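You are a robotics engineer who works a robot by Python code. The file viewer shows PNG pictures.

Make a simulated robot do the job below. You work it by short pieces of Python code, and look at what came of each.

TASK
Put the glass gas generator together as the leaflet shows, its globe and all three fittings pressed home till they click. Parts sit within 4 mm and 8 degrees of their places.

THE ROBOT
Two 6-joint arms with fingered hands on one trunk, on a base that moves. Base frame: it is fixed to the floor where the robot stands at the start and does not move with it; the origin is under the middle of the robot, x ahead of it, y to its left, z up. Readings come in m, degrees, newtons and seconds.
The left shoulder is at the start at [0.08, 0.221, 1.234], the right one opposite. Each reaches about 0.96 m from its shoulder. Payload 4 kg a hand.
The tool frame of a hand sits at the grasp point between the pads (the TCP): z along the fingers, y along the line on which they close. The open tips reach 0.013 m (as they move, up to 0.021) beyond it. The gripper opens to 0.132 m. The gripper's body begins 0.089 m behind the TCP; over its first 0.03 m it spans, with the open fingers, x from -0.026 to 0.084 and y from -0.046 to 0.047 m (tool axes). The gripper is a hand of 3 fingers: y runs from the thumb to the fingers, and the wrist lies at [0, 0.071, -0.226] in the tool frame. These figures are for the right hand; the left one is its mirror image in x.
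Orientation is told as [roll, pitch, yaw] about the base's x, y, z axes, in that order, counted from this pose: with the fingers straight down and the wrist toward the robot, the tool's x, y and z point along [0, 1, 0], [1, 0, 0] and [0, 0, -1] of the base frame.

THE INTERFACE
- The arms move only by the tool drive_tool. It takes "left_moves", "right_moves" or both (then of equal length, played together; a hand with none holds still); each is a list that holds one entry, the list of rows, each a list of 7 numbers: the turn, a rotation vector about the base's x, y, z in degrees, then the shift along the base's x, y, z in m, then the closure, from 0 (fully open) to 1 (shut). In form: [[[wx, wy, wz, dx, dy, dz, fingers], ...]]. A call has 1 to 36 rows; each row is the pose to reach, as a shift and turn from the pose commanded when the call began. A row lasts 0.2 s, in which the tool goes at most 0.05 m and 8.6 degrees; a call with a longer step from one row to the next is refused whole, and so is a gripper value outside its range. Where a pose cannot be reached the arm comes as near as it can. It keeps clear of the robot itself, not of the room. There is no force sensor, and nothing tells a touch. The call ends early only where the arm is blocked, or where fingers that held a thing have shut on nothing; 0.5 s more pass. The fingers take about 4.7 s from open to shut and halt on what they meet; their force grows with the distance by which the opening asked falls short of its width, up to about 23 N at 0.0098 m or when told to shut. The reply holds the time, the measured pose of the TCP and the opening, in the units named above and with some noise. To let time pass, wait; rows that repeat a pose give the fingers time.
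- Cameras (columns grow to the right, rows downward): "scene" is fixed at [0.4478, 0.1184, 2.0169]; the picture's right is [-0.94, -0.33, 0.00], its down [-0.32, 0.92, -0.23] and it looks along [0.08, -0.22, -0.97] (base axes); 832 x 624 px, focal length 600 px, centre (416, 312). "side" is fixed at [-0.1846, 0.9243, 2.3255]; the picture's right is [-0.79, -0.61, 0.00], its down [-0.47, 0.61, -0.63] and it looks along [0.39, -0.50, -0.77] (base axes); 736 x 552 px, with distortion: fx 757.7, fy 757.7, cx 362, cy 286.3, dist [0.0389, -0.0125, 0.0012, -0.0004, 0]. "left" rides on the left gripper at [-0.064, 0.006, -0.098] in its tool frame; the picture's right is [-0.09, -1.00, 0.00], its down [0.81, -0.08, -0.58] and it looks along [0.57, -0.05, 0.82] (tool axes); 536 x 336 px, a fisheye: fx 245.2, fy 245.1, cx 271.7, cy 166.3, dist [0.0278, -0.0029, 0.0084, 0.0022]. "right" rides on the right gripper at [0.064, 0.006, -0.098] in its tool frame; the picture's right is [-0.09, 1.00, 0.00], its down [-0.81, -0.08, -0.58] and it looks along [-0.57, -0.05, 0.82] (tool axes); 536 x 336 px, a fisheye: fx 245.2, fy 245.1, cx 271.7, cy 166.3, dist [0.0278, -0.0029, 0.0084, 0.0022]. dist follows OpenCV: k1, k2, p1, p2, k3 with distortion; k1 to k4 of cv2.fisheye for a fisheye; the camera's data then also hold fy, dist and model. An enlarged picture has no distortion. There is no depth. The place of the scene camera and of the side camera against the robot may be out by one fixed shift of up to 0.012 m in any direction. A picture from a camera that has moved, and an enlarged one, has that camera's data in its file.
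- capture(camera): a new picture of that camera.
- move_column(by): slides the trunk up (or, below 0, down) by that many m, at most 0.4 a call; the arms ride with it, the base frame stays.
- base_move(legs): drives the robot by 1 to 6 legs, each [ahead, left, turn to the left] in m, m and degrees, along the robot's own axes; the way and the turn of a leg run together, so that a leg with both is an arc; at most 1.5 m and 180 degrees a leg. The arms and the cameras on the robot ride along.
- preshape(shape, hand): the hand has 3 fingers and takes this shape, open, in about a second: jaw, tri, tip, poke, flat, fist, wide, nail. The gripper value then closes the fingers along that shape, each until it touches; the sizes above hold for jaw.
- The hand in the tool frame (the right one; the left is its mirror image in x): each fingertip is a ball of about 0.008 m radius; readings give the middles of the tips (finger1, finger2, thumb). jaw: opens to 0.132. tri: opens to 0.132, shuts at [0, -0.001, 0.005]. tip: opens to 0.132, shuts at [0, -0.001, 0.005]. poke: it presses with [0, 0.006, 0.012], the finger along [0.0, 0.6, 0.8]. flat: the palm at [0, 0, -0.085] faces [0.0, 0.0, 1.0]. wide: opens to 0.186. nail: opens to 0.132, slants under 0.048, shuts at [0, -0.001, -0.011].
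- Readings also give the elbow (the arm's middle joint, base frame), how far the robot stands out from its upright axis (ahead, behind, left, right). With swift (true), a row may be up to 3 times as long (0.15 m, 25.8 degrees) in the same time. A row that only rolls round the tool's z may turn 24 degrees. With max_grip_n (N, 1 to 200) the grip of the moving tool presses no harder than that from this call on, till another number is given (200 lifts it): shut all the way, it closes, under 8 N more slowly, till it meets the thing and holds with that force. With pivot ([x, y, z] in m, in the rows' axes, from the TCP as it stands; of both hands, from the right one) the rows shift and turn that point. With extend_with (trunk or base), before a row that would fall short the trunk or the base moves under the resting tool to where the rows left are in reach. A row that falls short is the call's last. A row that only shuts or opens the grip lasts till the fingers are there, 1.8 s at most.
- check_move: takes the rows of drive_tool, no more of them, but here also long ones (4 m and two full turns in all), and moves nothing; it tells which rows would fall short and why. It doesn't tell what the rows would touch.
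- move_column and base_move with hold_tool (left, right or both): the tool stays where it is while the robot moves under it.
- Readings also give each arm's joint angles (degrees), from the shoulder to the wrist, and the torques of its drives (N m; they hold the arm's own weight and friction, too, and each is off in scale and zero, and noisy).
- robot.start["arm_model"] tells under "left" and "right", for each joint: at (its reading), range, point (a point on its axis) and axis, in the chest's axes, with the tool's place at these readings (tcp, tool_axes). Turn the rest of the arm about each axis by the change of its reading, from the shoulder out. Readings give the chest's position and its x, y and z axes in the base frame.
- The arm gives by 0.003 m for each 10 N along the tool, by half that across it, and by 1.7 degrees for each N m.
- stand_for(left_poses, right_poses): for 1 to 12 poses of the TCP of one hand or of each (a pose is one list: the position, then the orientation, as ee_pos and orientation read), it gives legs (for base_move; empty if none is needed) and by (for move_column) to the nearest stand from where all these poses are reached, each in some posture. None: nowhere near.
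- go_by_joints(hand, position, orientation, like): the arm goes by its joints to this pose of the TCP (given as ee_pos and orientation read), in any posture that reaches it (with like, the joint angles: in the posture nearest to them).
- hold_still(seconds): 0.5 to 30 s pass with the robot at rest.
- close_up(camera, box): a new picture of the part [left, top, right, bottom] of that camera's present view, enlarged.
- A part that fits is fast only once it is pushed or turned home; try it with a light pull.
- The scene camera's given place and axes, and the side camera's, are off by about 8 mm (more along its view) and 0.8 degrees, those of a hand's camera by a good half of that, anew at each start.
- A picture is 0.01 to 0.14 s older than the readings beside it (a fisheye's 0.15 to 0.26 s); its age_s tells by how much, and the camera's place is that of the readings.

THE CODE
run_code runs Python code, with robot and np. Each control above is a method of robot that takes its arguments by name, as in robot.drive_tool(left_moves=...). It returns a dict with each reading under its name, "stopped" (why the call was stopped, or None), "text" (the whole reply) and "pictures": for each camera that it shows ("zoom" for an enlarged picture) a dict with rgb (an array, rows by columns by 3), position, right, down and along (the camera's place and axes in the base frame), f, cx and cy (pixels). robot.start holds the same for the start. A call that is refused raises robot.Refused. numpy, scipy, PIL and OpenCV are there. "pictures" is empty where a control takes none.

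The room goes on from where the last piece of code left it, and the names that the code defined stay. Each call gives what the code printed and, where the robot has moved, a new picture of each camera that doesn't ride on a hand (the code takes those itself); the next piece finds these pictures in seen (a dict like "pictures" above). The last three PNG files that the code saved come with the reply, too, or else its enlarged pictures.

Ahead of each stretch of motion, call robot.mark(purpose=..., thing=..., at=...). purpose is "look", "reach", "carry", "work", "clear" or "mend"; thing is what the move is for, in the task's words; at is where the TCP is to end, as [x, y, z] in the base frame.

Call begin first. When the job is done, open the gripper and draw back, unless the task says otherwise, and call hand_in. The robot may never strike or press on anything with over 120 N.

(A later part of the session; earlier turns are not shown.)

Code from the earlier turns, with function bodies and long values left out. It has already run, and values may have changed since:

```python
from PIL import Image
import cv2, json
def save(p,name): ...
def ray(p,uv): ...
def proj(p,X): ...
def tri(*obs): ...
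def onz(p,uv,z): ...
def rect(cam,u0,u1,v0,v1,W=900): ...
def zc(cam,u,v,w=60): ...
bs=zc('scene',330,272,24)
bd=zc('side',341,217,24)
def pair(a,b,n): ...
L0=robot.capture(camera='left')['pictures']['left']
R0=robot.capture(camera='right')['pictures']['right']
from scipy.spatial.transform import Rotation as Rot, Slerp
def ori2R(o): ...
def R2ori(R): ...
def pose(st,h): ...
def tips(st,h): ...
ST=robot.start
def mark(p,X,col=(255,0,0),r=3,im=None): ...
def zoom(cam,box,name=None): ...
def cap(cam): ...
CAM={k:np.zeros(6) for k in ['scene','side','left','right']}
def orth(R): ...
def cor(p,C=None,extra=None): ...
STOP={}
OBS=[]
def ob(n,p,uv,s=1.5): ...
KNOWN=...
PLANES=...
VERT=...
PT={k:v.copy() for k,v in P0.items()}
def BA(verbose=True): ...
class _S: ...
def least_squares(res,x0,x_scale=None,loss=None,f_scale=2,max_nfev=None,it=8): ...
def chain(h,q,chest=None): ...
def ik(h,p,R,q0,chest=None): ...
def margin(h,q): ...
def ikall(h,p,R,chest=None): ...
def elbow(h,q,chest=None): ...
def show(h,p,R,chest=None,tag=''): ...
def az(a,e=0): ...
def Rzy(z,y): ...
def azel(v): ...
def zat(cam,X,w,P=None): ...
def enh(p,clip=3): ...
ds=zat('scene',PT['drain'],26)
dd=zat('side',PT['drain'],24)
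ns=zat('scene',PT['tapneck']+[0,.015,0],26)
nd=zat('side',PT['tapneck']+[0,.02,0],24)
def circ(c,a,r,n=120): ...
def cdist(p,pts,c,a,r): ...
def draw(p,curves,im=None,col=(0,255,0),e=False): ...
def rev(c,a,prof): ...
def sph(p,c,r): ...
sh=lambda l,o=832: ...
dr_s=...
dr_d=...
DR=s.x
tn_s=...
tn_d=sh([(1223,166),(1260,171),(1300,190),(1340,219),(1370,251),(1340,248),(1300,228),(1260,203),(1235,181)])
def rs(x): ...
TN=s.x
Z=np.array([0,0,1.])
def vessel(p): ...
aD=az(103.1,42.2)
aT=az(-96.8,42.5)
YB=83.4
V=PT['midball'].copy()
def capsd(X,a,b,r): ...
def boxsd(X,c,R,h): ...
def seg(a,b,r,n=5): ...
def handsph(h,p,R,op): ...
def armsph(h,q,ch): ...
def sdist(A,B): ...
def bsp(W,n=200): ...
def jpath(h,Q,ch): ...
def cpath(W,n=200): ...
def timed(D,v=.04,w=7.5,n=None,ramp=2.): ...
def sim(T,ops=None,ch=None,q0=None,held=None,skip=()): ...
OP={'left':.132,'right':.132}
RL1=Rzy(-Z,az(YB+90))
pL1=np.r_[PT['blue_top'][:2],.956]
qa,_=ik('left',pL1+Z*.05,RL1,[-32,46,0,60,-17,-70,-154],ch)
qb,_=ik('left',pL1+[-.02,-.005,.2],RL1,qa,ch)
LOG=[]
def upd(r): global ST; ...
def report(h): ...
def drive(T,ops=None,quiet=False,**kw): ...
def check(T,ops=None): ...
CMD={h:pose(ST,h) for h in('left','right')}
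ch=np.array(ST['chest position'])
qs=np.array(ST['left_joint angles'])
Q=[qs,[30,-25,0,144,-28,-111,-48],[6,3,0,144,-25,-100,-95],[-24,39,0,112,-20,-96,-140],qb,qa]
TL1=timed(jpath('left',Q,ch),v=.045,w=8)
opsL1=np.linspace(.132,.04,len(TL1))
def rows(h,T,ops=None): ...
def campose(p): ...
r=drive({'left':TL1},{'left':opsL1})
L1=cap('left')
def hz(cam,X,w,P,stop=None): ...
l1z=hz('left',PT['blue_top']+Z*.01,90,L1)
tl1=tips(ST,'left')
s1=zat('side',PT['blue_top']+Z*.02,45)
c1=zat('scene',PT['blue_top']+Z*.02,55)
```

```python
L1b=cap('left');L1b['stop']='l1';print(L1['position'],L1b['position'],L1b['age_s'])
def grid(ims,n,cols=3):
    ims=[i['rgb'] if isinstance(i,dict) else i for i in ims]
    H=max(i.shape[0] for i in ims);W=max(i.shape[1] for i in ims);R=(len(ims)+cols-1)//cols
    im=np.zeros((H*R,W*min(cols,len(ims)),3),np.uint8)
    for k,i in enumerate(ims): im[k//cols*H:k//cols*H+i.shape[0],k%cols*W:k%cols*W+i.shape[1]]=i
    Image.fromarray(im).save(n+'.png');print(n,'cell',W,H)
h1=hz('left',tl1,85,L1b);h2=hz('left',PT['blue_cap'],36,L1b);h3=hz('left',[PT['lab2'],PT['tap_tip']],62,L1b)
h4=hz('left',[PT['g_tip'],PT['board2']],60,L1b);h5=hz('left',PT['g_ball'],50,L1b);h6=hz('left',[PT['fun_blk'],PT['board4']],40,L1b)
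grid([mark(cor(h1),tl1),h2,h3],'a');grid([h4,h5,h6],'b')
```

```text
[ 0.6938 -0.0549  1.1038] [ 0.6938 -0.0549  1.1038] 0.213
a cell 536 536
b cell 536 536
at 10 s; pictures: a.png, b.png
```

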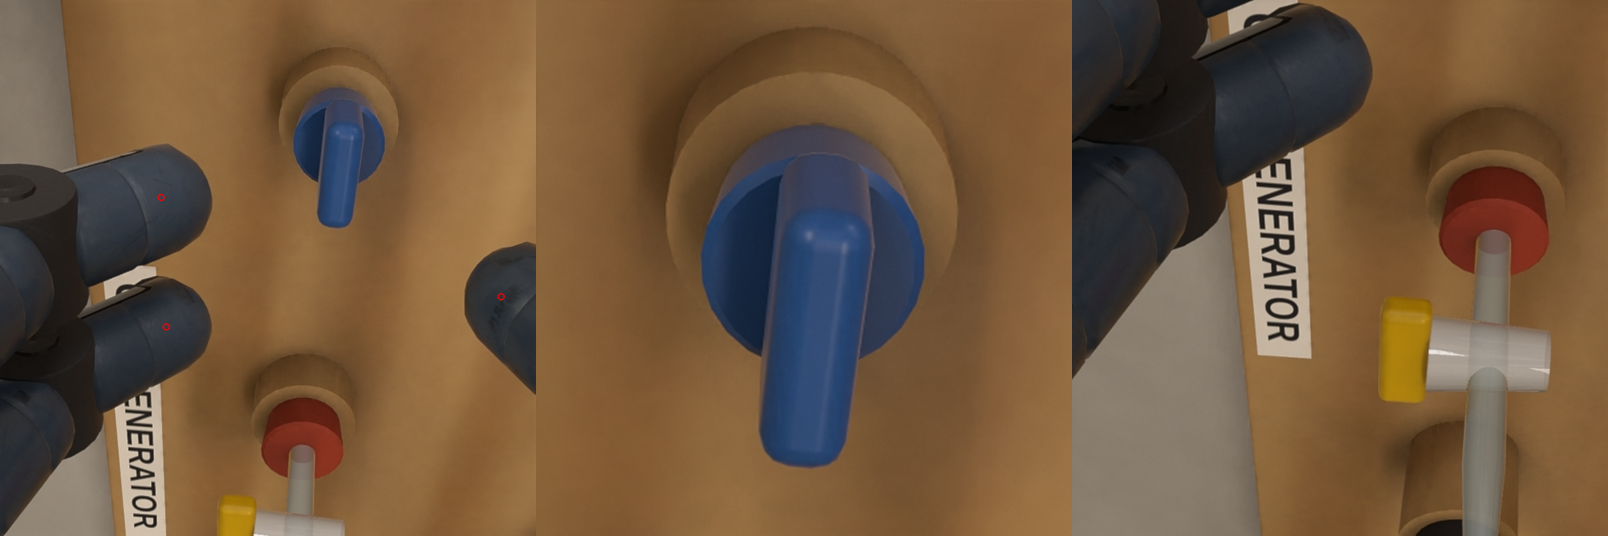

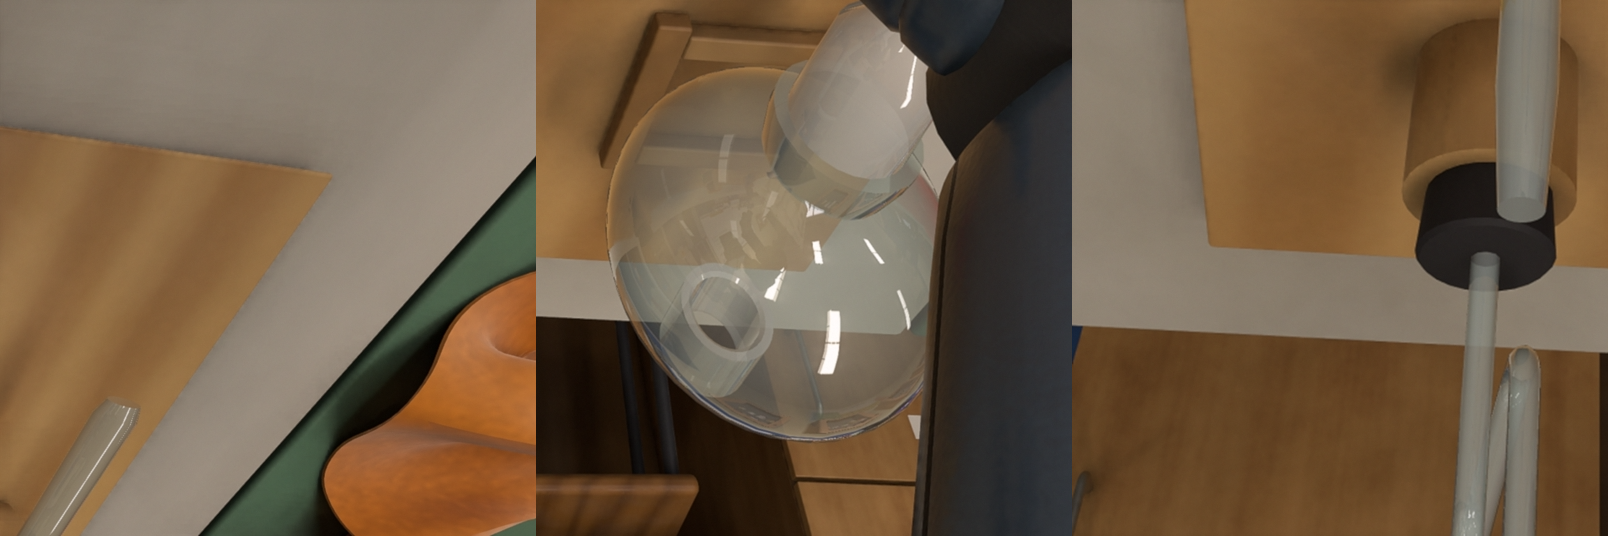

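```python
import inspect
def o3(n,p,u,v,s=1.5): ob(n,p,(u%536,v%536),s)
o3('blue_cap',h2,813,259,4);o3('blue_wood',h2,812,213,4);o3('blue_top',h2,812,345,6)
o3('lab3',h3,1258,355);o3('lab4',h3,1311,358);o3('tap_red',h3,1494,237);o3('tap_wood',h3,1496,197,3);o3('tap_yel',h3,1403,358,4)
o3('board2',h4,333,177);o3('g_tip',h4,123,403,2);o3('board1',h5,806,272,2)
o3('board4',h6,1209,246);o3('tap_tip',h6,1521,209,2);o3('fun_blk',h6,1486,254);o3('fun_wood',h6,1489,191,3)
KNOWN+=[(tl1[0],h1,(158,199),8),(tl1[1],h1,(161,328),8),(tl1[2],h1,(518,298),10),(tl1[2],s1,(306,184),4),(tl1[0],s1,(412,298),4),(tl1[0],c1,(496,393),5)]
def BA(verbose=True,ss=(.0018,.0007)):
    names=sorted({o[0] for o in OBS});cams=list(CAM);stops=sorted({o[1]['stop'] for o in OBS if 'stop' in o[1]})
    for n in names:
        if n not in PT:
            oo=[(cor(o[1]),o[2]) for o in OBS if o[0]==n]
            PT[n]=tri(*oo)[0] if len(oo)>1 else onz(oo[0][0],oo[0][1],.91)
    x0=np.concatenate([CAM[c] for c in cams]+[STOP.get(s,np.zeros(6)) for s in stops]+[PT[n] for n in names])
    nc=6*(len(cams)+len(stops))
    def un(x):
        return {c:x[6*i:6*i+6] for i,c in enumerate(cams)},{s:x[24+6*i:30+6*i] for i,s in enumerate(stops)},{n:x[nc+3*i:nc+3*i+3] for i,n in enumerate(names)}
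    def res(x):
        C,S,Pn=un(x);cache={};r=[]
        def g(p):
            if id(p) not in cache: cache[id(p)]=cor(p,C,S.get(p.get('stop'),np.zeros(6)))
            return cache[id(p)]
        for n,p,uv,s in OBS: r.append((proj(g(p),Pn[n])[0]-uv)/s)
        for X,p,uv,s in KNOWN: r.append((proj(g(p),X)[0]-uv)/s)
        for c in cams:
            sr,stt=(.014,.012) if c in('scene','side') else (.007,.004)
            r.append(C[c]/np.array([sr]*3+[stt]*3))
        for s in stops: r.append(S[s]/np.array([ss[0]]*3+[ss[1]]*3))
        for k,l in PLANES.items():
            z=np.array([Pn[n][2] for n in l if n in Pn]);r.append((z-z.mean())/.0005)
        for a,b,s in VERT: r.append((Pn[a]-Pn[b])[:2]/s)
        return np.concatenate(r)
    sol=least_squares(res,x0,loss='soft_l1',f_scale=2,it=6)
    C,S,Pn=un(sol.x);CAM.update(C);STOP.update(S);PT.update(Pn)
    r=res(sol.x);cov=np.linalg.pinv(sol.jac.T@sol.jac);sd=np.sqrt(np.diag(cov))
    if verbose:
        for c in cams: print(c,np.degrees(C[c][:3]).round(2),(C[c][3:]*1000).round(1))
        for s in stops: print(s,np.degrees(S[s][:3]).round(2),(S[s][3:]*1000).round(1))
        for i,n in enumerate(names):
            if verbose is True or n in verbose: print(n,Pn[n],(sd[nc+3*i:nc+3*i+3]*1000).round(1))
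        for i,o in enumerate(OBS+KNOWN):
            e=r[2*i:2*i+2]
            if np.linalg.norm(e)>2.2: print('  big',i,o[0],o[1]['cam'],(e*o[3]).round(1))
        print('rms',np.sqrt(np.mean(r**2)))
BA()
def box(c,R,h):
    E=[]
    for i in range(3):
        for a in(-1,1):
            for b in(-1,1):
                s=np.roll([[-1,a,b],[1,a,b]],i,1);E.append(c+(s*h)@R.T)
    return E
def bluem(c,a,nrm):
    # c: shoulder (seat) centre, a: axis toward the tab
    R=Rzy(a,nrm);a=R[:,2]
    return rev(c,a,[(0,.0088),(.0125,.0103),(-.001,.0057),(-.012,.0045)])+box(c+a*.0225,R,np.array([.0115,.004,.01]))
B0=np.r_[PT['blue_cap'][:2],PT['blue_wood'][2]]
m=bluem(B0,Z,az(YB+90))
grid([draw(bs,m)[50:586,130:666],draw(bd,m)[:536,100:636],draw(h2,m)],'a')
```

```text
scene [-1.    0.56 -0.49] [  2.2   1.3 -16.2]
side [-0.01 -0.3  -0.18] [ 5.9  0.9 -2.3]
left [-0.3   0.29 -0.22] [-1.6 -0.8  5.1]
right [-0.15 -0.45  0.36] [ 3.4 -0.   6.4]
l1 [-0.02  0.02 -0.01] [-0.  -0.   0.1]
BL [0.6895 0.4253 0.9092] [1.3 1.1 1.7]
BR [0.6359 0.0111 0.909 ] [0.7 0.7 1.7]
TL [0.84   0.4069 1.1682] [1.7 1.2 2.2]
TR [ 0.7851 -0.0092  1.1681] [1.5 1.4 2.2]
blue_cap [ 0.6932 -0.12    0.9396] [0.6 0.9 1.6]
blue_top [ 0.693  -0.1199  0.9592] [0.6 0.8 1.4]
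blue_wood [ 0.6931 -0.1199  0.9273] [0.6 0.8 1.6]
board1 [ 0.8426 -0.4583  0.9126] [1.3 1.4 1.4]
board2 [ 0.8899 -0.0643  0.9126] [1.3 1.  1.3]
board3 [ 0.6326 -0.0336  0.9126] [0.8 0.8 1.3]
board4 [ 0.5862 -0.4279  0.9125] [1.  1.3 1.3]
drain [0.5405 0.117  0.9656] [0.6 0.6 1.5]
fun_blk [ 0.6658 -0.3477  0.9548] [0.8 1.  1.3]
fun_top [ 0.6656 -0.348   1.0552] [0.8 1.1 1.5]
fun_wood [ 0.6656 -0.3478  0.9416] [0.9 1.3 1.5]
g_ball [ 0.7928 -0.3413  0.9586] [1.1 1.3 1.6]
g_cone [ 0.8043 -0.2442  0.9585] [1.  1.2 1.6]
g_neck [ 0.7847 -0.4112  0.9586] [1.7 2.  1.6]
g_tip [ 0.8187 -0.1206  0.9585] [1.  1.  1.5]
lab1 [ 0.6378 -0.1688  0.9124] [0.7 0.9 1.3]
lab2 [ 0.6227 -0.1667  0.9125] [0.7 0.8 1.3]
lab3 [ 0.6067 -0.2958  0.9127] [0.8 1.  1.3]
lab4 [ 0.6222 -0.2976  0.9127] [0.8 1.  1.3]
midball [0.5549 0.0557 1.012 ] [0.6 0.6 1.4]
neck_top [0.5547 0.0556 1.0866] [0.6 0.6 1.4]
tap_red [ 0.6814 -0.2185  0.941 ] [0.7 0.8 1.2]
tap_tip [ 0.681  -0.219   1.0135] [0.6 0.8 1.1]
tap_wood [ 0.6813 -0.219   0.9275] [0.8 1.1 1.6]
tap_yel [ 0.6642 -0.217   0.9752] [0.7 1.  1.5]
tapneck [0.5489 0.0042 1.0584] [1.1 1.2 3.1]
tblc [ 0.293  -0.4635  0.9004] [1.1 1.9 2.4]
  big 88 [ 0.1859 -0.2189  1.288 ] side [7.1 1. ]
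rms 0.4337160609197998
a cell 536 536
at 10 s; pictures: a.png
```

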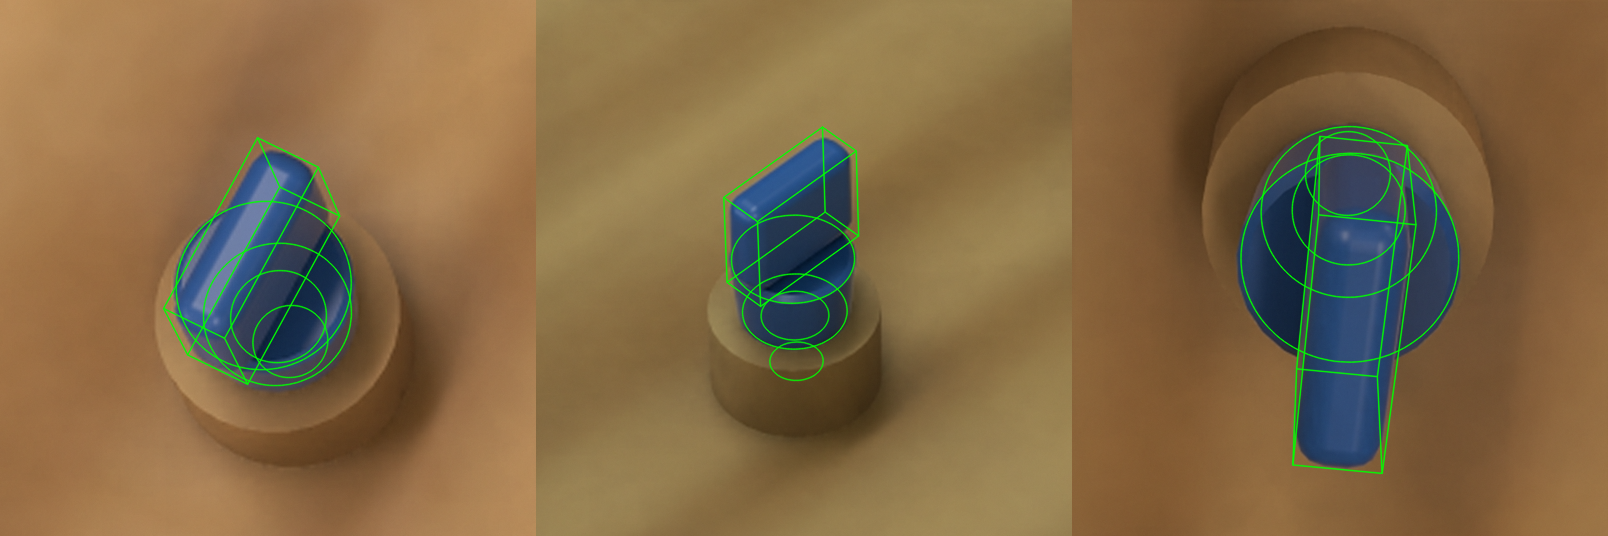

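```python
pL1=np.array([.6931,-.1203,.954])
robot.mark(purpose='reach',thing='blue stopper',at=[float(x) for x in pL1])
T=timed(cpath([CMD['left'],(pL1+Z*.02,RL1),(pL1,RL1)]),v=.016,ramp=1.5)
drive({'left':T},{'left':np.linspace(.036,.02,len(T))})
L2=cap('left');L2['stop']='l2';tl2=tips(ST,'left')
def camtcp(P):
    h=P['cam'];R=pose(ST,h)[1];return np.array(P['position'])-R@np.array([.064*(1 if h=='right' else -1),.006,-.098])
print(camtcp(L2))
h7=hz('left',PT['blue_cap']+Z*.008,65,L2);h8=hz('left',[PT['lab3'],PT['tap_red']],55,L2);h9=hz('left',[PT['g_tip'],PT['board2']],50,L2)
grid([mark(cor(h7),tl2,im=draw(h7,m)),h8,h9],'a')
s2=zat('side',PT['blue_top'],30);c2=zat('scene',PT['blue_top'],35)
pair(mark(cor(c2),tl2),mark(cor(s2),tl2),'b')
```

```text
t=11.1 left p [ 0.6925 -0.1202  0.9552] err mm [-0.6  0.1  1.2] tool [-0.   0.6 -1.2] deg [ 0.2  -0.02  0.2 ] open 0.0194
   q [-31.6, 44.4, 0.0, 55.4, -17.8, -63.7, -152.0] tau [-0.27, 23.62, -0.16, 7.96, -0.29, 0.53, 0.02] tips [[-0.0121, 0.0158, 0.0039], [0.0117, 0.0155, 0.004], [0.0001, -0.0159, 0.0028]] chest [0.0043, -0.001, 1.4041]
[ 0.6932 -0.1187  0.9552]
a cell 536 536
at 11 s; pictures: scene, side, a.png, b.png
```

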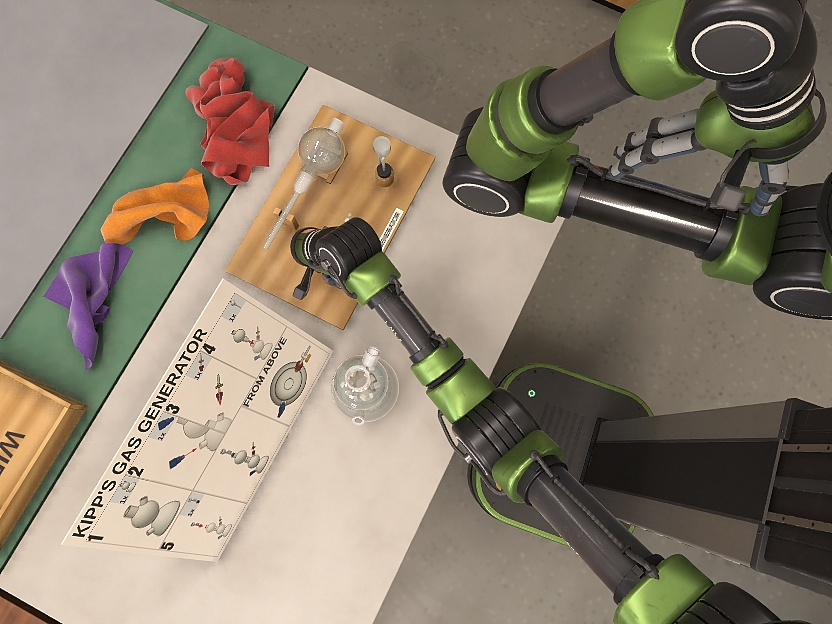

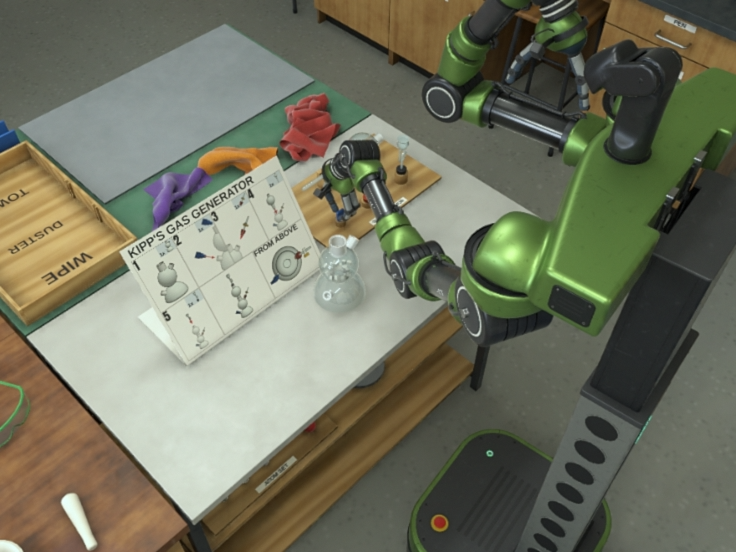

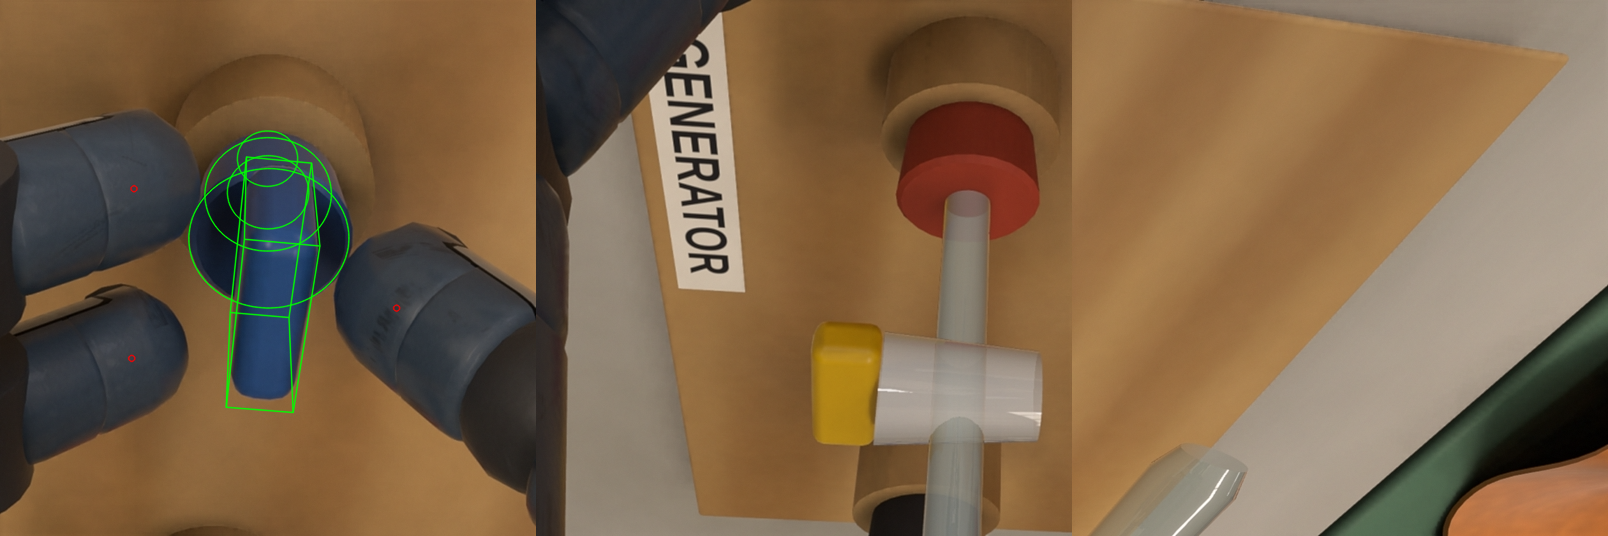

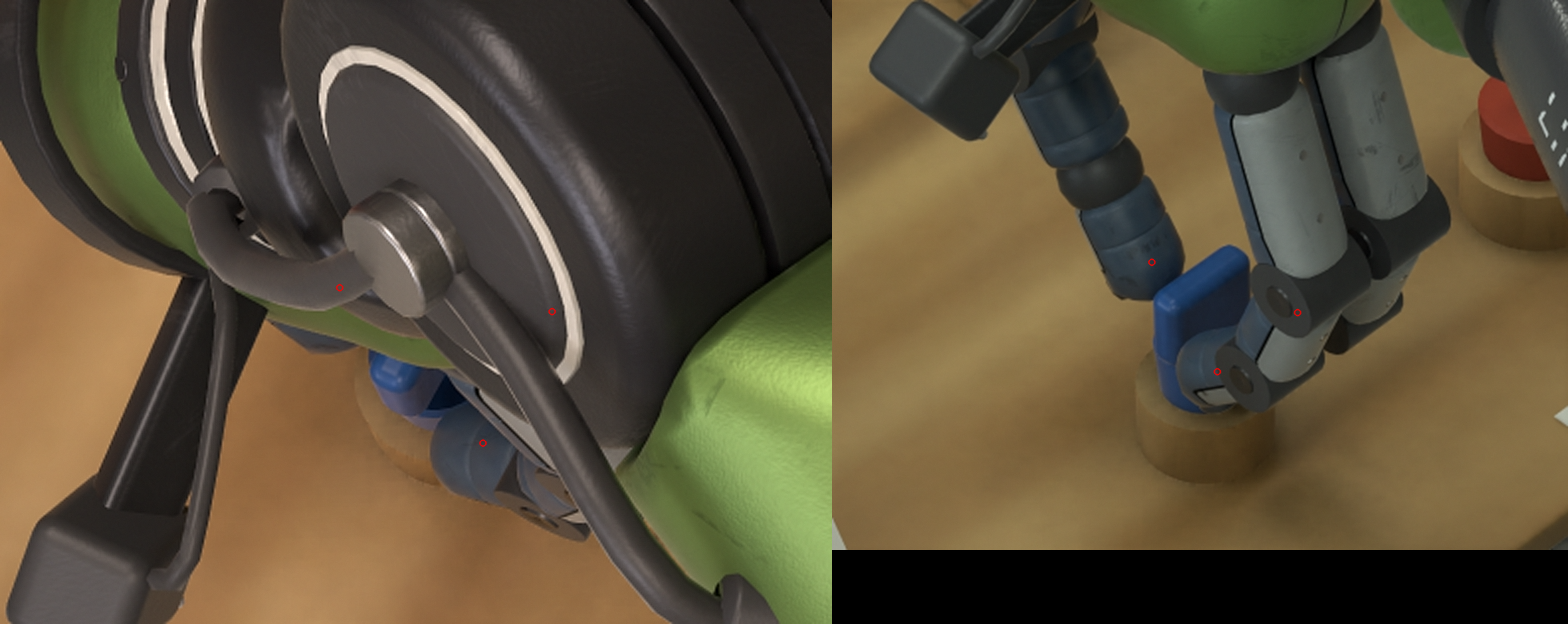

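```python
o3('lab3',h8,678,289);o3('lab4',h8,745,292);o3('tap_red',h8,968,197,2);o3('board4',h8,699,515);o3('board2',h9,1568,57);o3('g_tip',h9,1214,458,3)
KNOWN+=[(tl2[2],s2,(1150-832,262),5),(tl2[0],s2,(1214-832,369),5),(tl2[0],c2,(481,444),6),(tl2[0],h7,(130,188),10),(tl2[1],h7,(126,356),10),(tl2[2],h7,(403,300),10)]
pL1=np.array([.6931,-.1207,.9528])
drive({'left':[(pL1,RL1)]*3},{'left':[.014,0,0]})
L3=cap('left');L3['stop']='l3';print(camtcp(L3))
h10=hz('left',PT['blue_cap']+Z*.008,65,L3)
s3=zat('side',PT['blue_top'],30)
grid([h10,draw(h10,m),draw(s3,m)[:536,100:636]],'a')
```

```text
t=12.8 left p [ 0.6922 -0.1204  0.9533] err mm [-0.9  0.3  0.5] tool [-0.2  0.9 -0.5] deg [ 0.2  -0.02  0.2 ] open 0.0049
   q [-31.7, 44.4, 0.0, 55.1, -17.9, -63.5, -151.9] tau [-0.26, 24.4, -0.3, 7.77, -0.37, 0.65, 0.0] tips [[-0.0128, 0.011, 0.0045], [0.012, 0.0106, 0.005], [0.0003, -0.0088, 0.0036]] chest [0.0042, -0.001, 1.4041]
[ 0.6937 -0.1193  0.9538]
a cell 536 536
at 13 s; pictures: scene, side, a.png
```

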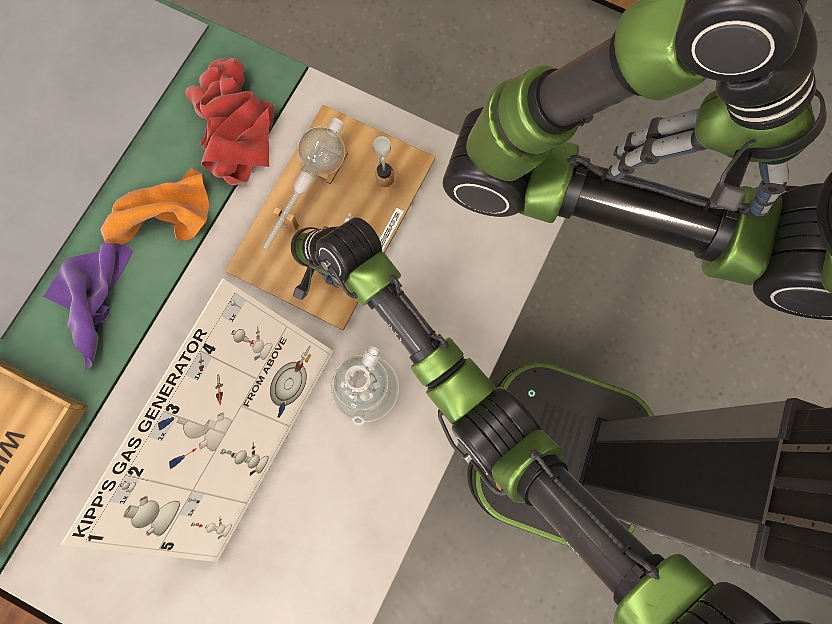

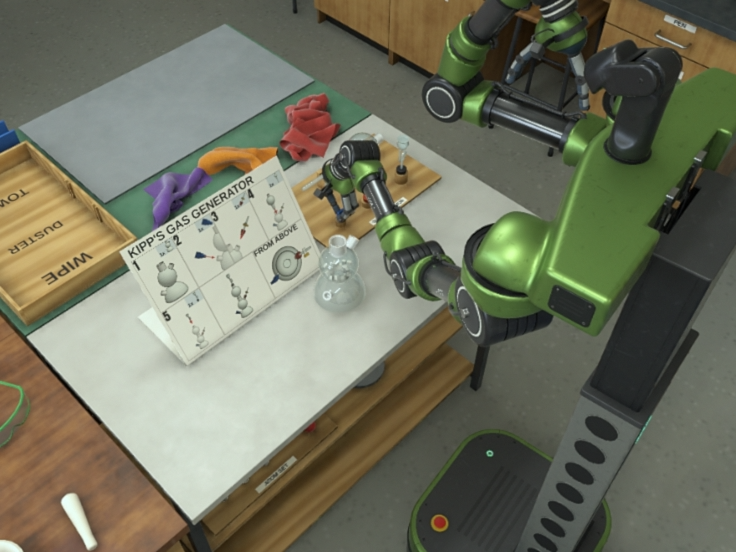

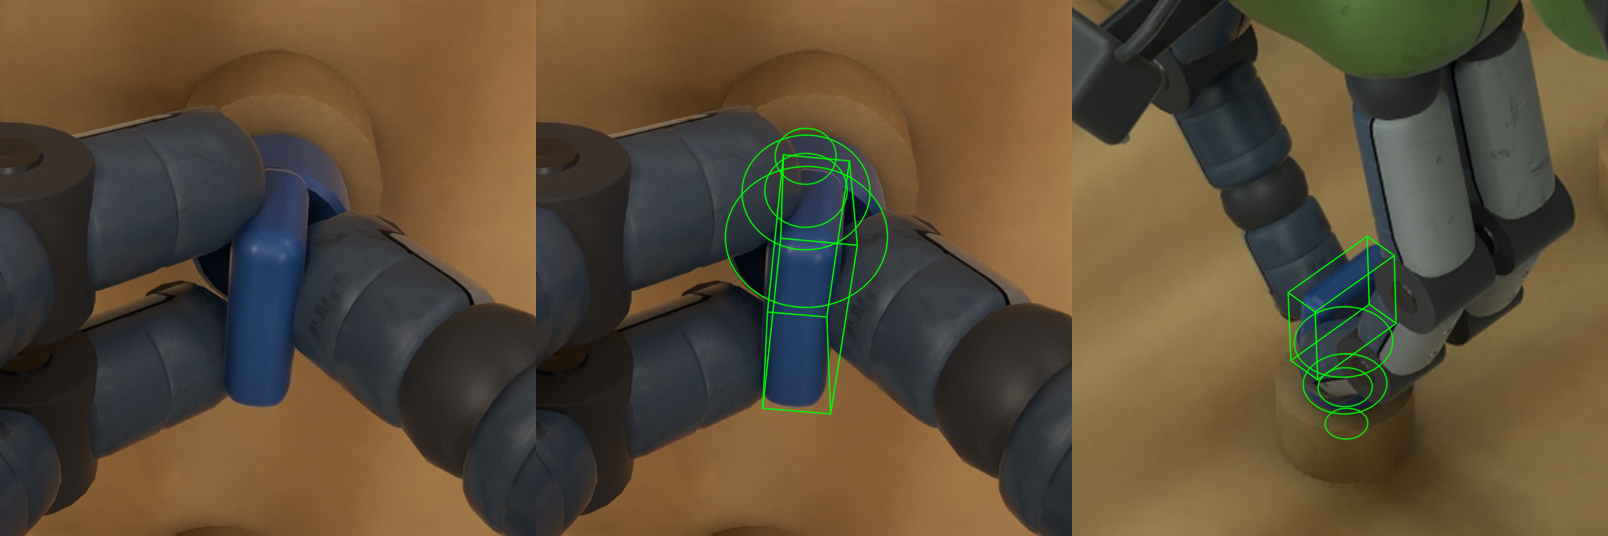

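```python
robot.mark(purpose='carry',thing='blue stopper',at=[float(x) for x in DR[:3]+aD*.026])
drive({'left':[(pL1+Z*d,RL1) for d in(.005,.013,.025,.04,.05)]})
L4=cap('left');L4['stop']='l4';print(camtcp(L4))
pt=pose(ST,'left')[0]
h11=hz('left',pt-Z*.015,55,L4)
s4=zat('side',pt-Z*.015,24);c4=zat('scene',pt-Z*.015,26)
grid([h11,s4['rgb'][:536,100:636],c4['rgb'][50:586,150:686]],'a')
```

```text
t=14.3 left p [ 0.6924 -0.1209  1.0042] err mm [-0.7 -0.2  1.4] tool [ 0.3  0.7 -1.4] deg [ 0.1  -0.01  0.2 ] open 0.0051
   q [-31.7, 45.6, 0.0, 61.2, -17.0, -70.5, -154.2] tau [-0.3, 24.91, -0.2, 7.73, -0.31, 0.44, -0.04] tips [[-0.0128, 0.011, 0.0045], [0.012, 0.0106, 0.005], [0.0003, -0.0088, 0.0036]] chest [0.0043, -0.001, 1.4041]
[ 0.6934 -0.1203  1.0034]
a cell 536 536
at 14 s; pictures: scene, side, a.png
```

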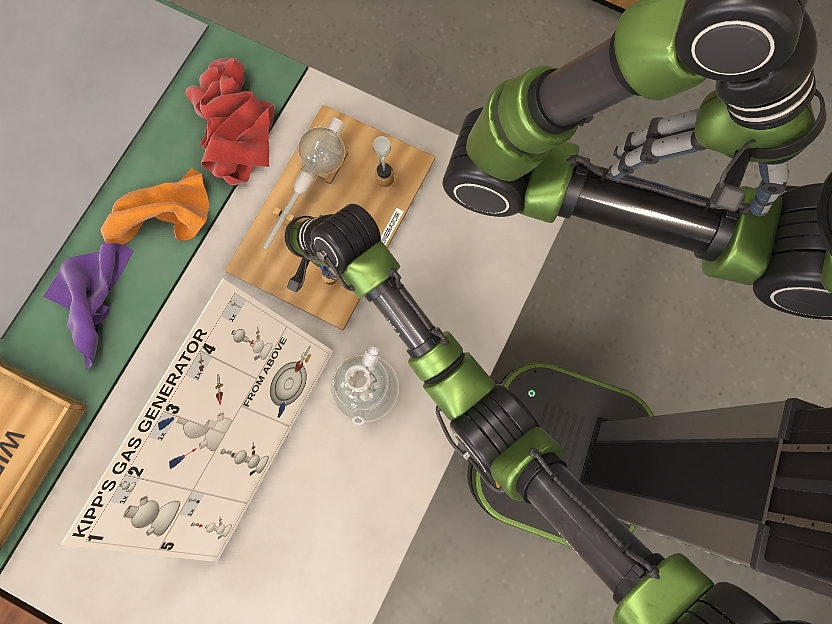

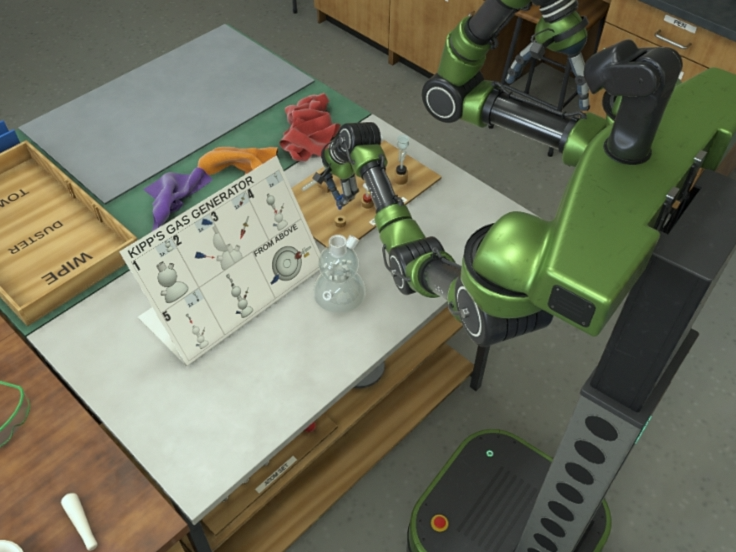

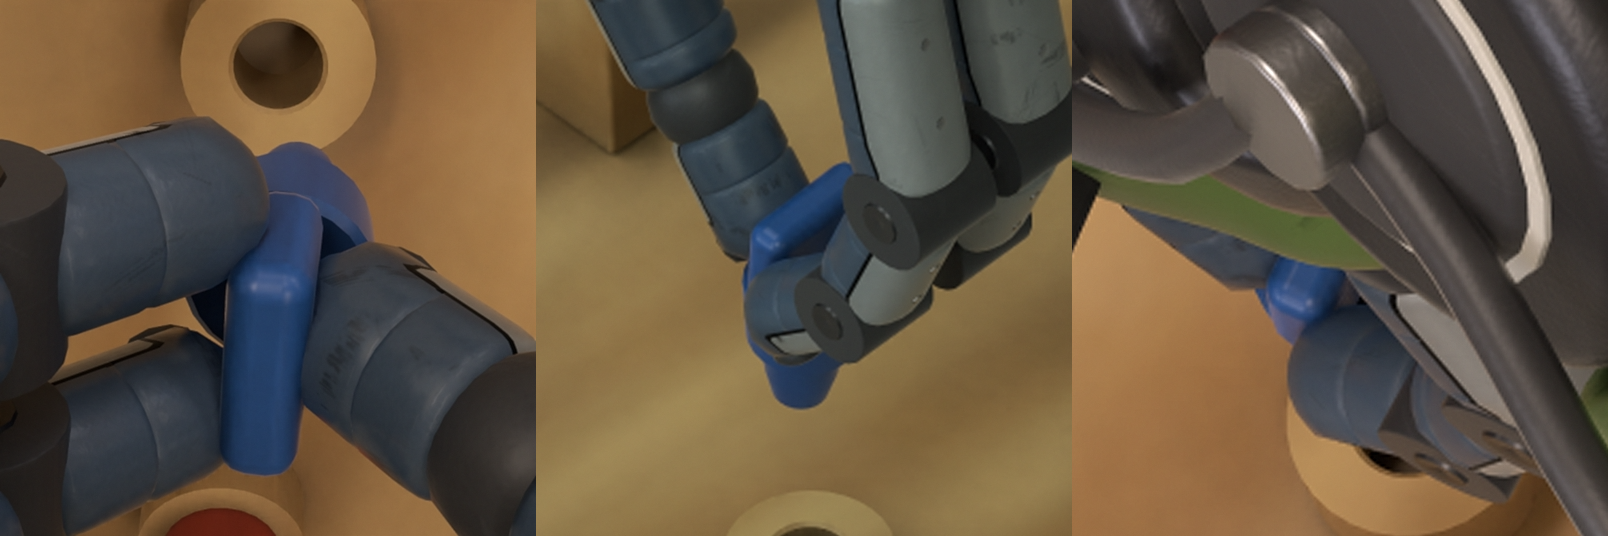

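```python
from scipy.spatial import ConvexHull
o3('blue_wood',h11,278,63,1.5)
BA(['blue_wood','neck_top','midball','tap_red','g_ball','fun_top'])
def refit_necks():
    global DR,TN,V
    DR=least_squares(lambda x:np.r_[cdist(cor(ds),dr_s,x[:3],aD,x[3]),cdist(cor(dd),dr_d,x[:3],aD,x[3])],np.r_[DR[:3],.011]).x
    TN=least_squares(lambda x:np.r_[cdist(cor(ns),tn_s,x[:3],aT,x[3]),cdist(cor(nd),tn_d,x[:3],aT,x[3])],np.r_[TN[:3],.013]).x
    V=PT['midball'].copy();print('DR',DR,'TN',TN,'V',V)
refit_necks()
def hull(q,X):
    U=proj(q,X);return U[ConvexHull(U).vertices]
def hdist(q,X,pts):
    A=hull(q,X);D=np.roll(A,-1,0)-A;N=np.stack([D[:,1],-D[:,0]],1);N/=np.linalg.norm(N,axis=1)[:,None]+1e-12
    return np.array([((np.array(x,float)-A)*N).sum(1).max() for x in pts])
def revc(prof): return np.vstack([circ([0,0,s],Z,r,48)[:-1] for s,r in prof])
_i=np.arange(300)+.5;_ph=np.arccos(1-2*_i/300);_th=np.pi*(1+5**.5)*_i;SPH=np.stack([np.cos(_th)*np.sin(_ph),np.sin(_th)*np.sin(_ph),np.cos(_ph)],1)
def rbox(c,h,r): return np.array(c)+np.sign(SPH)*(np.array(h)-r)+SPH*r
def drawm(p,M,c,R,im=None,col=(0,255,0),e=False):
    im=np.ascontiguousarray((enh(p) if e else p['rgb'].copy()) if im is None else im);q=cor(p)
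    for X in M.values(): cv2.polylines(im,[np.round(hull(q,c+X@R.T)*8).astype(np.int32)],True,col,1,cv2.LINE_AA,3)
    return im
def fitm(Mf,c0,R0,obs,sp=.003,sr=10,par=(),ps=()):
    par=np.array(par,float);qs=[cor(o[0]) for o in obs]
    def un(x): return c0+x[:3],Rot.from_rotvec(x[3:6]).as_matrix()@R0,Mf(*(par+x[6:]))
    def rs(x):
        c,R,M=un(x)
        return np.concatenate([hdist(q,c+M[o[1]]@R.T,o[2])/(o[3] if len(o)>3 else 1.5) for q,o in zip(qs,obs)]+[x[:3]/sp,R0.T@x[3:6]/np.radians(sr),x[6:]/np.array(ps)])
    s=least_squares(rs,np.zeros(6+len(par)),loss=1,it=12);c,R,M=un(s.x)
    sd=np.sqrt(np.diag(np.linalg.inv(s.jac.T@s.jac)))
    print('fit c',c,'axis',azel(R[:,2]).round(1),'par',par+s.x[6:],'rms',round(np.sqrt(np.mean(rs(s.x)**2)),2),'sd mm',(sd[:3]*1000).round(2),'deg',np.degrees(sd[3:6]).round(1))
    return c,R,M
def BlueM(L=.014,rt=.0042,r0=.009,r1=.0104,w=.0114,t=.0037):
    return {'tab':rbox([0,0,.022],[w,t,.0103],.0025),'cap':revc([(0,r0),(.0125,r1)]),'rim':revc([(.0125,r1)]),'plug':revc([(0,.0057),(-L+.006,.0056),(-L,rt)])}
B0=PT['blue_wood'].copy();RB0=Rzy(Z,az(YB+90))
c,R,M=fitm(BlueM,B0,RB0,[(h2,'tab',sh([(875,250),(866,320),(852,410),(838,456),(802,467),(768,455),(759,425),(765,340)],536)),(h2,'cap',sh([(701,260),(925,260),(812,125),(760,141),(865,142),(720,322),(903,325)],536)),
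 (bs,'tab',[(402,200),(430,209),(450,243),(380,215),(355,260),(306,362),(317,395)]),(bs,'cap',[(486,340),(487,375),(465,418),(410,441),(305,325),(322,285)]),
 (bd,'tab',sh([(1221,138),(1245,158),(1247,210),(1170,171),(1127,210),(1128,245)])),(bd,'cap',sh([(1251,260),(1243,315),(1190,348),(1138,322)]))],sp=.0005,sr=.5,par=[.014,.0042,.009,.0104,.0114,.0037],ps=[1e-5,1e-5,.001,.001,.001,.001])
```

```text
scene [-1.01  0.57 -0.48] [  1.9   1.1 -16.1]
side [-0.04 -0.28 -0.18] [ 5.3  0.4 -2.3]
left [-0.32  0.27 -0.19] [-1.8 -0.7  5.2]
right [-0.17 -0.47  0.37] [ 3.4 -0.2  6.6]
l1 [ 0.    0.02 -0.03] [ 0.2 -0.2  0.5]
l2 [-0.04  0.03  0.02] [ 0.1  0.5 -0.3]
l4 [ 0.02 -0.03 -0.01] [-0.4 -0.2 -0.1]
blue_wood [ 0.6932 -0.1203  0.9266] [0.5 0.7 1.4]
fun_top [ 0.6656 -0.3483  1.0547] [0.6 1.  1.4]
g_ball [ 0.7926 -0.3415  0.9582] [0.9 1.1 1.3]
midball [0.5549 0.0556 1.0116] [0.5 0.6 1.3]
neck_top [0.5548 0.0555 1.0862] [0.5 0.6 1.3]
tap_red [ 0.6815 -0.2189  0.9402] [0.5 0.7 1. ]
  big 95 [ 0.1859 -0.2189  1.288 ] side [7.  0.8]
rms 0.4343791872005375
DR [0.5403 0.1179 0.966  0.0108] TN [0.5486 0.004  1.0593 0.0131] V [0.5549 0.0556 1.0116]
fit c [ 0.6931 -0.1205  0.9271] axis [-5.9 89.6] par [0.014  0.0042 0.0093 0.0106 0.0117 0.0039] rms 1.16 sd mm [0.09 0.13 0.21] deg [0.3 0.2 0.4]
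at 14 s; pictures: none, as the robot has not moved
```

```python
def BlueM(L=.014,rt=.0042):
    return {'tab':rbox([0,0,.022],[.0117,.0039,.0103],.0025),'cap':revc([(0,.0093),(.0125,.0106)]),'rim':revc([(.0125,.0106)]),'plug':revc([(0,.0057),(-L+.006,.0056),(-L,rt)])}
c,R,M=fitm(BlueM,B0+Z*.0505,RB0,[(h11,'tab',[(321,230),(316,290),(303,380),(295,450),(285,468),(255,474),(228,464),(220,430),(222,350),(226,290)]),
 (h11,'cap',[(370,225),(358,187),(335,167),(188,295),(200,322),(218,342)]),(h11,'rim',[(345,221),(330,208)]),(h11,'plug',[(297,142),(320,150),(275,149)]),
 (s4,'tab',[(u-536+100,v) for u,v in [(846,163),(800,194),(770,218),(750,242)]]),(s4,'plug',[(u-536+100,v) for u,v in [(767,375),(775,397),(800,408),(825,398),(836,372)]]),(s4,'cap',[(u-536+100,v) for u,v in [(744,280),(752,342),(760,358)]]),
 (c4,'tab',[(u-1072+150,v+50) for u,v in [(1267,282),(1275,320),(1290,340)]],2.5),(c4,'cap',[(1256-1072+150,292+50)],2.5)],sp=.002,sr=6,par=[.014,.0042],ps=[.002,.001])
grid([drawm(h11,M,c,R),drawm(s4,M,c,R)[:536,100:636],drawm(c4,M,c,R)[50:586,150:686]],'a')
pc,Rc=CMD['left'];GB=(Rc.T@(c-pc),Rc.T@R);print(GB)
def handfor(G,c,R):
    Rh=R@G[1].T;return c-Rh@G[0],Rh
RBD=Rzy(aD,az(193.1))
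pre=handfor(GB,DR[:3]+aD*.04,RBD)
def mixR(A,B,t): return Slerp([0,1],Rot.from_matrix([A,B]))(t).as_matrix()
W=[CMD['left'],([.685,-.12,1.10],RL1),([.62,-.04,1.2],mixR(RL1,pre[1],.15)),([.54,.13,1.19],mixR(RL1,pre[1],.6)),(pre[0]+aD*.08,pre[1]),pre]
TL=timed(cpath(W),v=.035,w=6)
ch=np.array(ST['chest position'])
RR1=Rzy(-az(-132,8),az(-42));pR1=V-RR1[:,2]*.003
qr=np.array(ST['right_joint angles'])
q1,_=ik('right',pR1-RR1[:,2]*.07,RR1,[-11,-1,0,108,-101,77,-156],ch);q2,_=ik('right',pR1-RR1[:,2]*.15+Z*.05,RR1,q1,ch);print(q1,q2)
TR=timed(jpath('right',[qr,[0,45,0,132,-50,100,-60],q2+[3,5,0,0,5,0,10],q1],ch),v=.045,w=8)
n=max(len(TL),len(TR)+3);print(len(TL),len(TR))
TLp=TL+[TL[-1]]*(n-len(TL));TRp=[CMD['right']]*(n-len(TR))+TR
TLp=timed(cpath(W),n=n)
sim({'left':TLp,'right':TRp},held={'left':[[0,0,.02,.011],[0,0,.036,.006]]},skip=('blue',))
```

```text
fit c [ 0.6942 -0.1219  0.9768] axis [173.4  84. ] par [0.0119 0.0056] rms 0.92 sd mm [0.1  0.14 0.19] deg [0.5 0.2 0.4]
a cell 536 536
(array([ 0.0011, -0.0013,  0.026 ]), array([[-0.9994,  0.0334,  0.0001],
       [ 0.0332,  0.9939,  0.1052],
       [ 0.0035,  0.1051, -0.9945]]))
[  -1.7728   -8.0473    0.      108.7537  -96.7262   87.7224 -163.8861] [  10.0355  -14.0993    0.      124.5089  -92.9546   99.9086 -155.211 ]
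19 22
 0 l [ 0.693 -0.121  1.009] [ -32   46   61  -17  -71 -155] m17 leaflet 49 | r [ 0.261 -0.218  1.462] [ -1  79 129  -1 112   1] m3 vessel 306 | arms 98
 1 l [ 0.69  -0.12   1.028] [ -32   46   64  -16  -73 -155] m17 leaflet 56 | r [ 0.261 -0.218  1.462] [ -1  79 129  -1 112   1] m3 vessel 306 | arms 87
 2 l [ 0.686 -0.116  1.053] [ -31   47   68  -16  -77 -157] m15 leaflet 67 | r [ 0.261 -0.218  1.462] [ -1  79 129  -1 112   1] m3 vessel 306 | arms 74
 3 l [ 0.68  -0.111  1.077] [ -31   47   72  -15  -81 -158] m14 leaflet 79 | r [ 0.258 -0.214  1.461] [  0  78 129  -2 112  -1] m3 vessel 305 | arms 66
 4 l [ 0.673 -0.102  1.1  ] [ -31   46   77  -14  -85 -159] m13 leaflet 93 | r [ 0.258 -0.195  1.454] [  0  76 130  -5 111  -6] m4 vessel 293 | arms 62
 5 l [ 0.664 -0.091  1.121] [ -30   46   82  -13  -89 -159] m13 leaflet 98 | r [ 0.259 -0.171  1.447] [  0  72 130 -10 110 -12] m5 vessel 277 | arms 70
 6 l [ 0.653 -0.077  1.139] [ -29   45   87  -12  -93 -160] m12 leaflet 99 | r [ 0.264 -0.146  1.442] [  0  68 130 -15 109 -19] m6 vessel 262 | arms 89
 7 l [ 0.642 -0.061  1.155] [ -27   44   93  -10  -96 -160] m12 leaflet 104 | r [ 0.272 -0.123  1.437] [  0  64 130 -20 108 -26] m7 vessel 249 | arms 111
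 8 l [ 0.629 -0.042  1.168] [ -25   42   98   -8 -100 -160] m12 vessel 104 | r [ 0.283 -0.101  1.434] [  1  60 130 -25 107 -33] m8 vessel 239 | arms 136
 9 l [ 0.617 -0.022  1.178] [ -23   41  103   -5 -103 -160] m12 vessel 96 | r [ 0.298 -0.08   1.43 ] [  1  56 130 -30 106 -40] m9 vessel 232 | arms 128
10 l [ 0.605 -0.001  1.184] [ -20   39  108   -2 -105 -159] m10 vessel 82 | r [ 0.316 -0.061  1.424] [  2  51 129 -35 105 -48] m10 table 221 | arms 107
11 l [0.593 0.022 1.188] [ -17   37  113    2 -107 -158] m8 vessel 69 | r [ 0.338 -0.046  1.417] [  2  46 129 -40 104 -56] m11 table 196 | arms 93
12 l [0.582 0.044 1.188] [ -14   35  117    6 -108 -157] m7 vessel 58 | r [ 0.364 -0.033  1.407] [  3  42 129 -45 103 -64] m12 table 171 | arms 91
13 l [0.571 0.067 1.185] [ -10   32  120   10 -109 -156] m6 vessel 49 | r [ 0.392 -0.024  1.392] [  3  36 128 -50 102 -73] m13 table 147 | arms 106
14 l [0.561 0.09  1.178] [  -5   30  123   15 -108 -154] m7 vessel 45 | r [ 0.421 -0.018  1.371] [  4  31 127 -56 101 -83] m14 table 125 | arms 137
15 l [0.553 0.112 1.168] [  -1   26  125   20 -106 -153] m9 vessel 44 | r [ 0.451 -0.017  1.343] [  4  25 126 -61 100 -93] m15 table 108 | arms 158
16 l [0.545 0.132 1.155] [   4   23  126   25 -104 -153] m11 vessel 49 | r [ 0.477 -0.019  1.309] [   5   19  125  -67   99 -103] m16 table 103 | arms 171
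17 l [0.538 0.152 1.14 ] [   8   20  127   29 -101 -153] m14 vessel 57 | r [ 0.496 -0.022  1.27 ] [   5   14  124  -72   98 -113] m17 table 109 | arms 177
18 l [0.533 0.169 1.122] [  12   16  126   34  -98 -154] m17 vessel 68 | r [ 0.51  -0.026  1.23 ] [   5    9  122  -77   97 -122] m18 table 124 | arms 172
19 l [0.528 0.183 1.101] [  16   13  124   37  -95 -156] m16 vessel 71 | r [ 0.517 -0.029  1.187] [   5    4  121  -81   96 -132] m19 vessel 108 | arms 171
20 l [0.525 0.192 1.078] [  18   10  122   41  -91 -158] m14 vessel 69 | r [ 0.518 -0.029  1.144] [   5    0  119  -86   95 -140] m20 vessel 83 | arms 164
21 l [0.525 0.192 1.052] [  19    7  120   42  -87 -160] m12 vessel 63 | r [ 0.515 -0.026  1.102] [   4   -4  116  -90   93 -149] m22 vessel 63 | arms 152
22 l [0.527 0.183 1.029] [  18    5  117   43  -82 -162] m10 vessel 43 | r [ 0.51  -0.017  1.06 ] [   2   -7  113  -93   91 -157] m15 vessel 52 | arms 131
23 l [0.529 0.171 1.014] [  17    4  116   42  -79 -162] m10 vessel 24 | r [ 0.507 -0.004  1.03 ] [  -1   -8  110  -96   89 -162] m10 vessel 39 | arms 110
24 l [0.53  0.167 1.01 ] [  16    4  115   42  -79 -162] m10 vessel 17 | r [0.507 0.002 1.022] [  -2   -8  109  -97   88 -164] m8 vessel 35 | arms 101
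at 14 s; pictures: a.png
```

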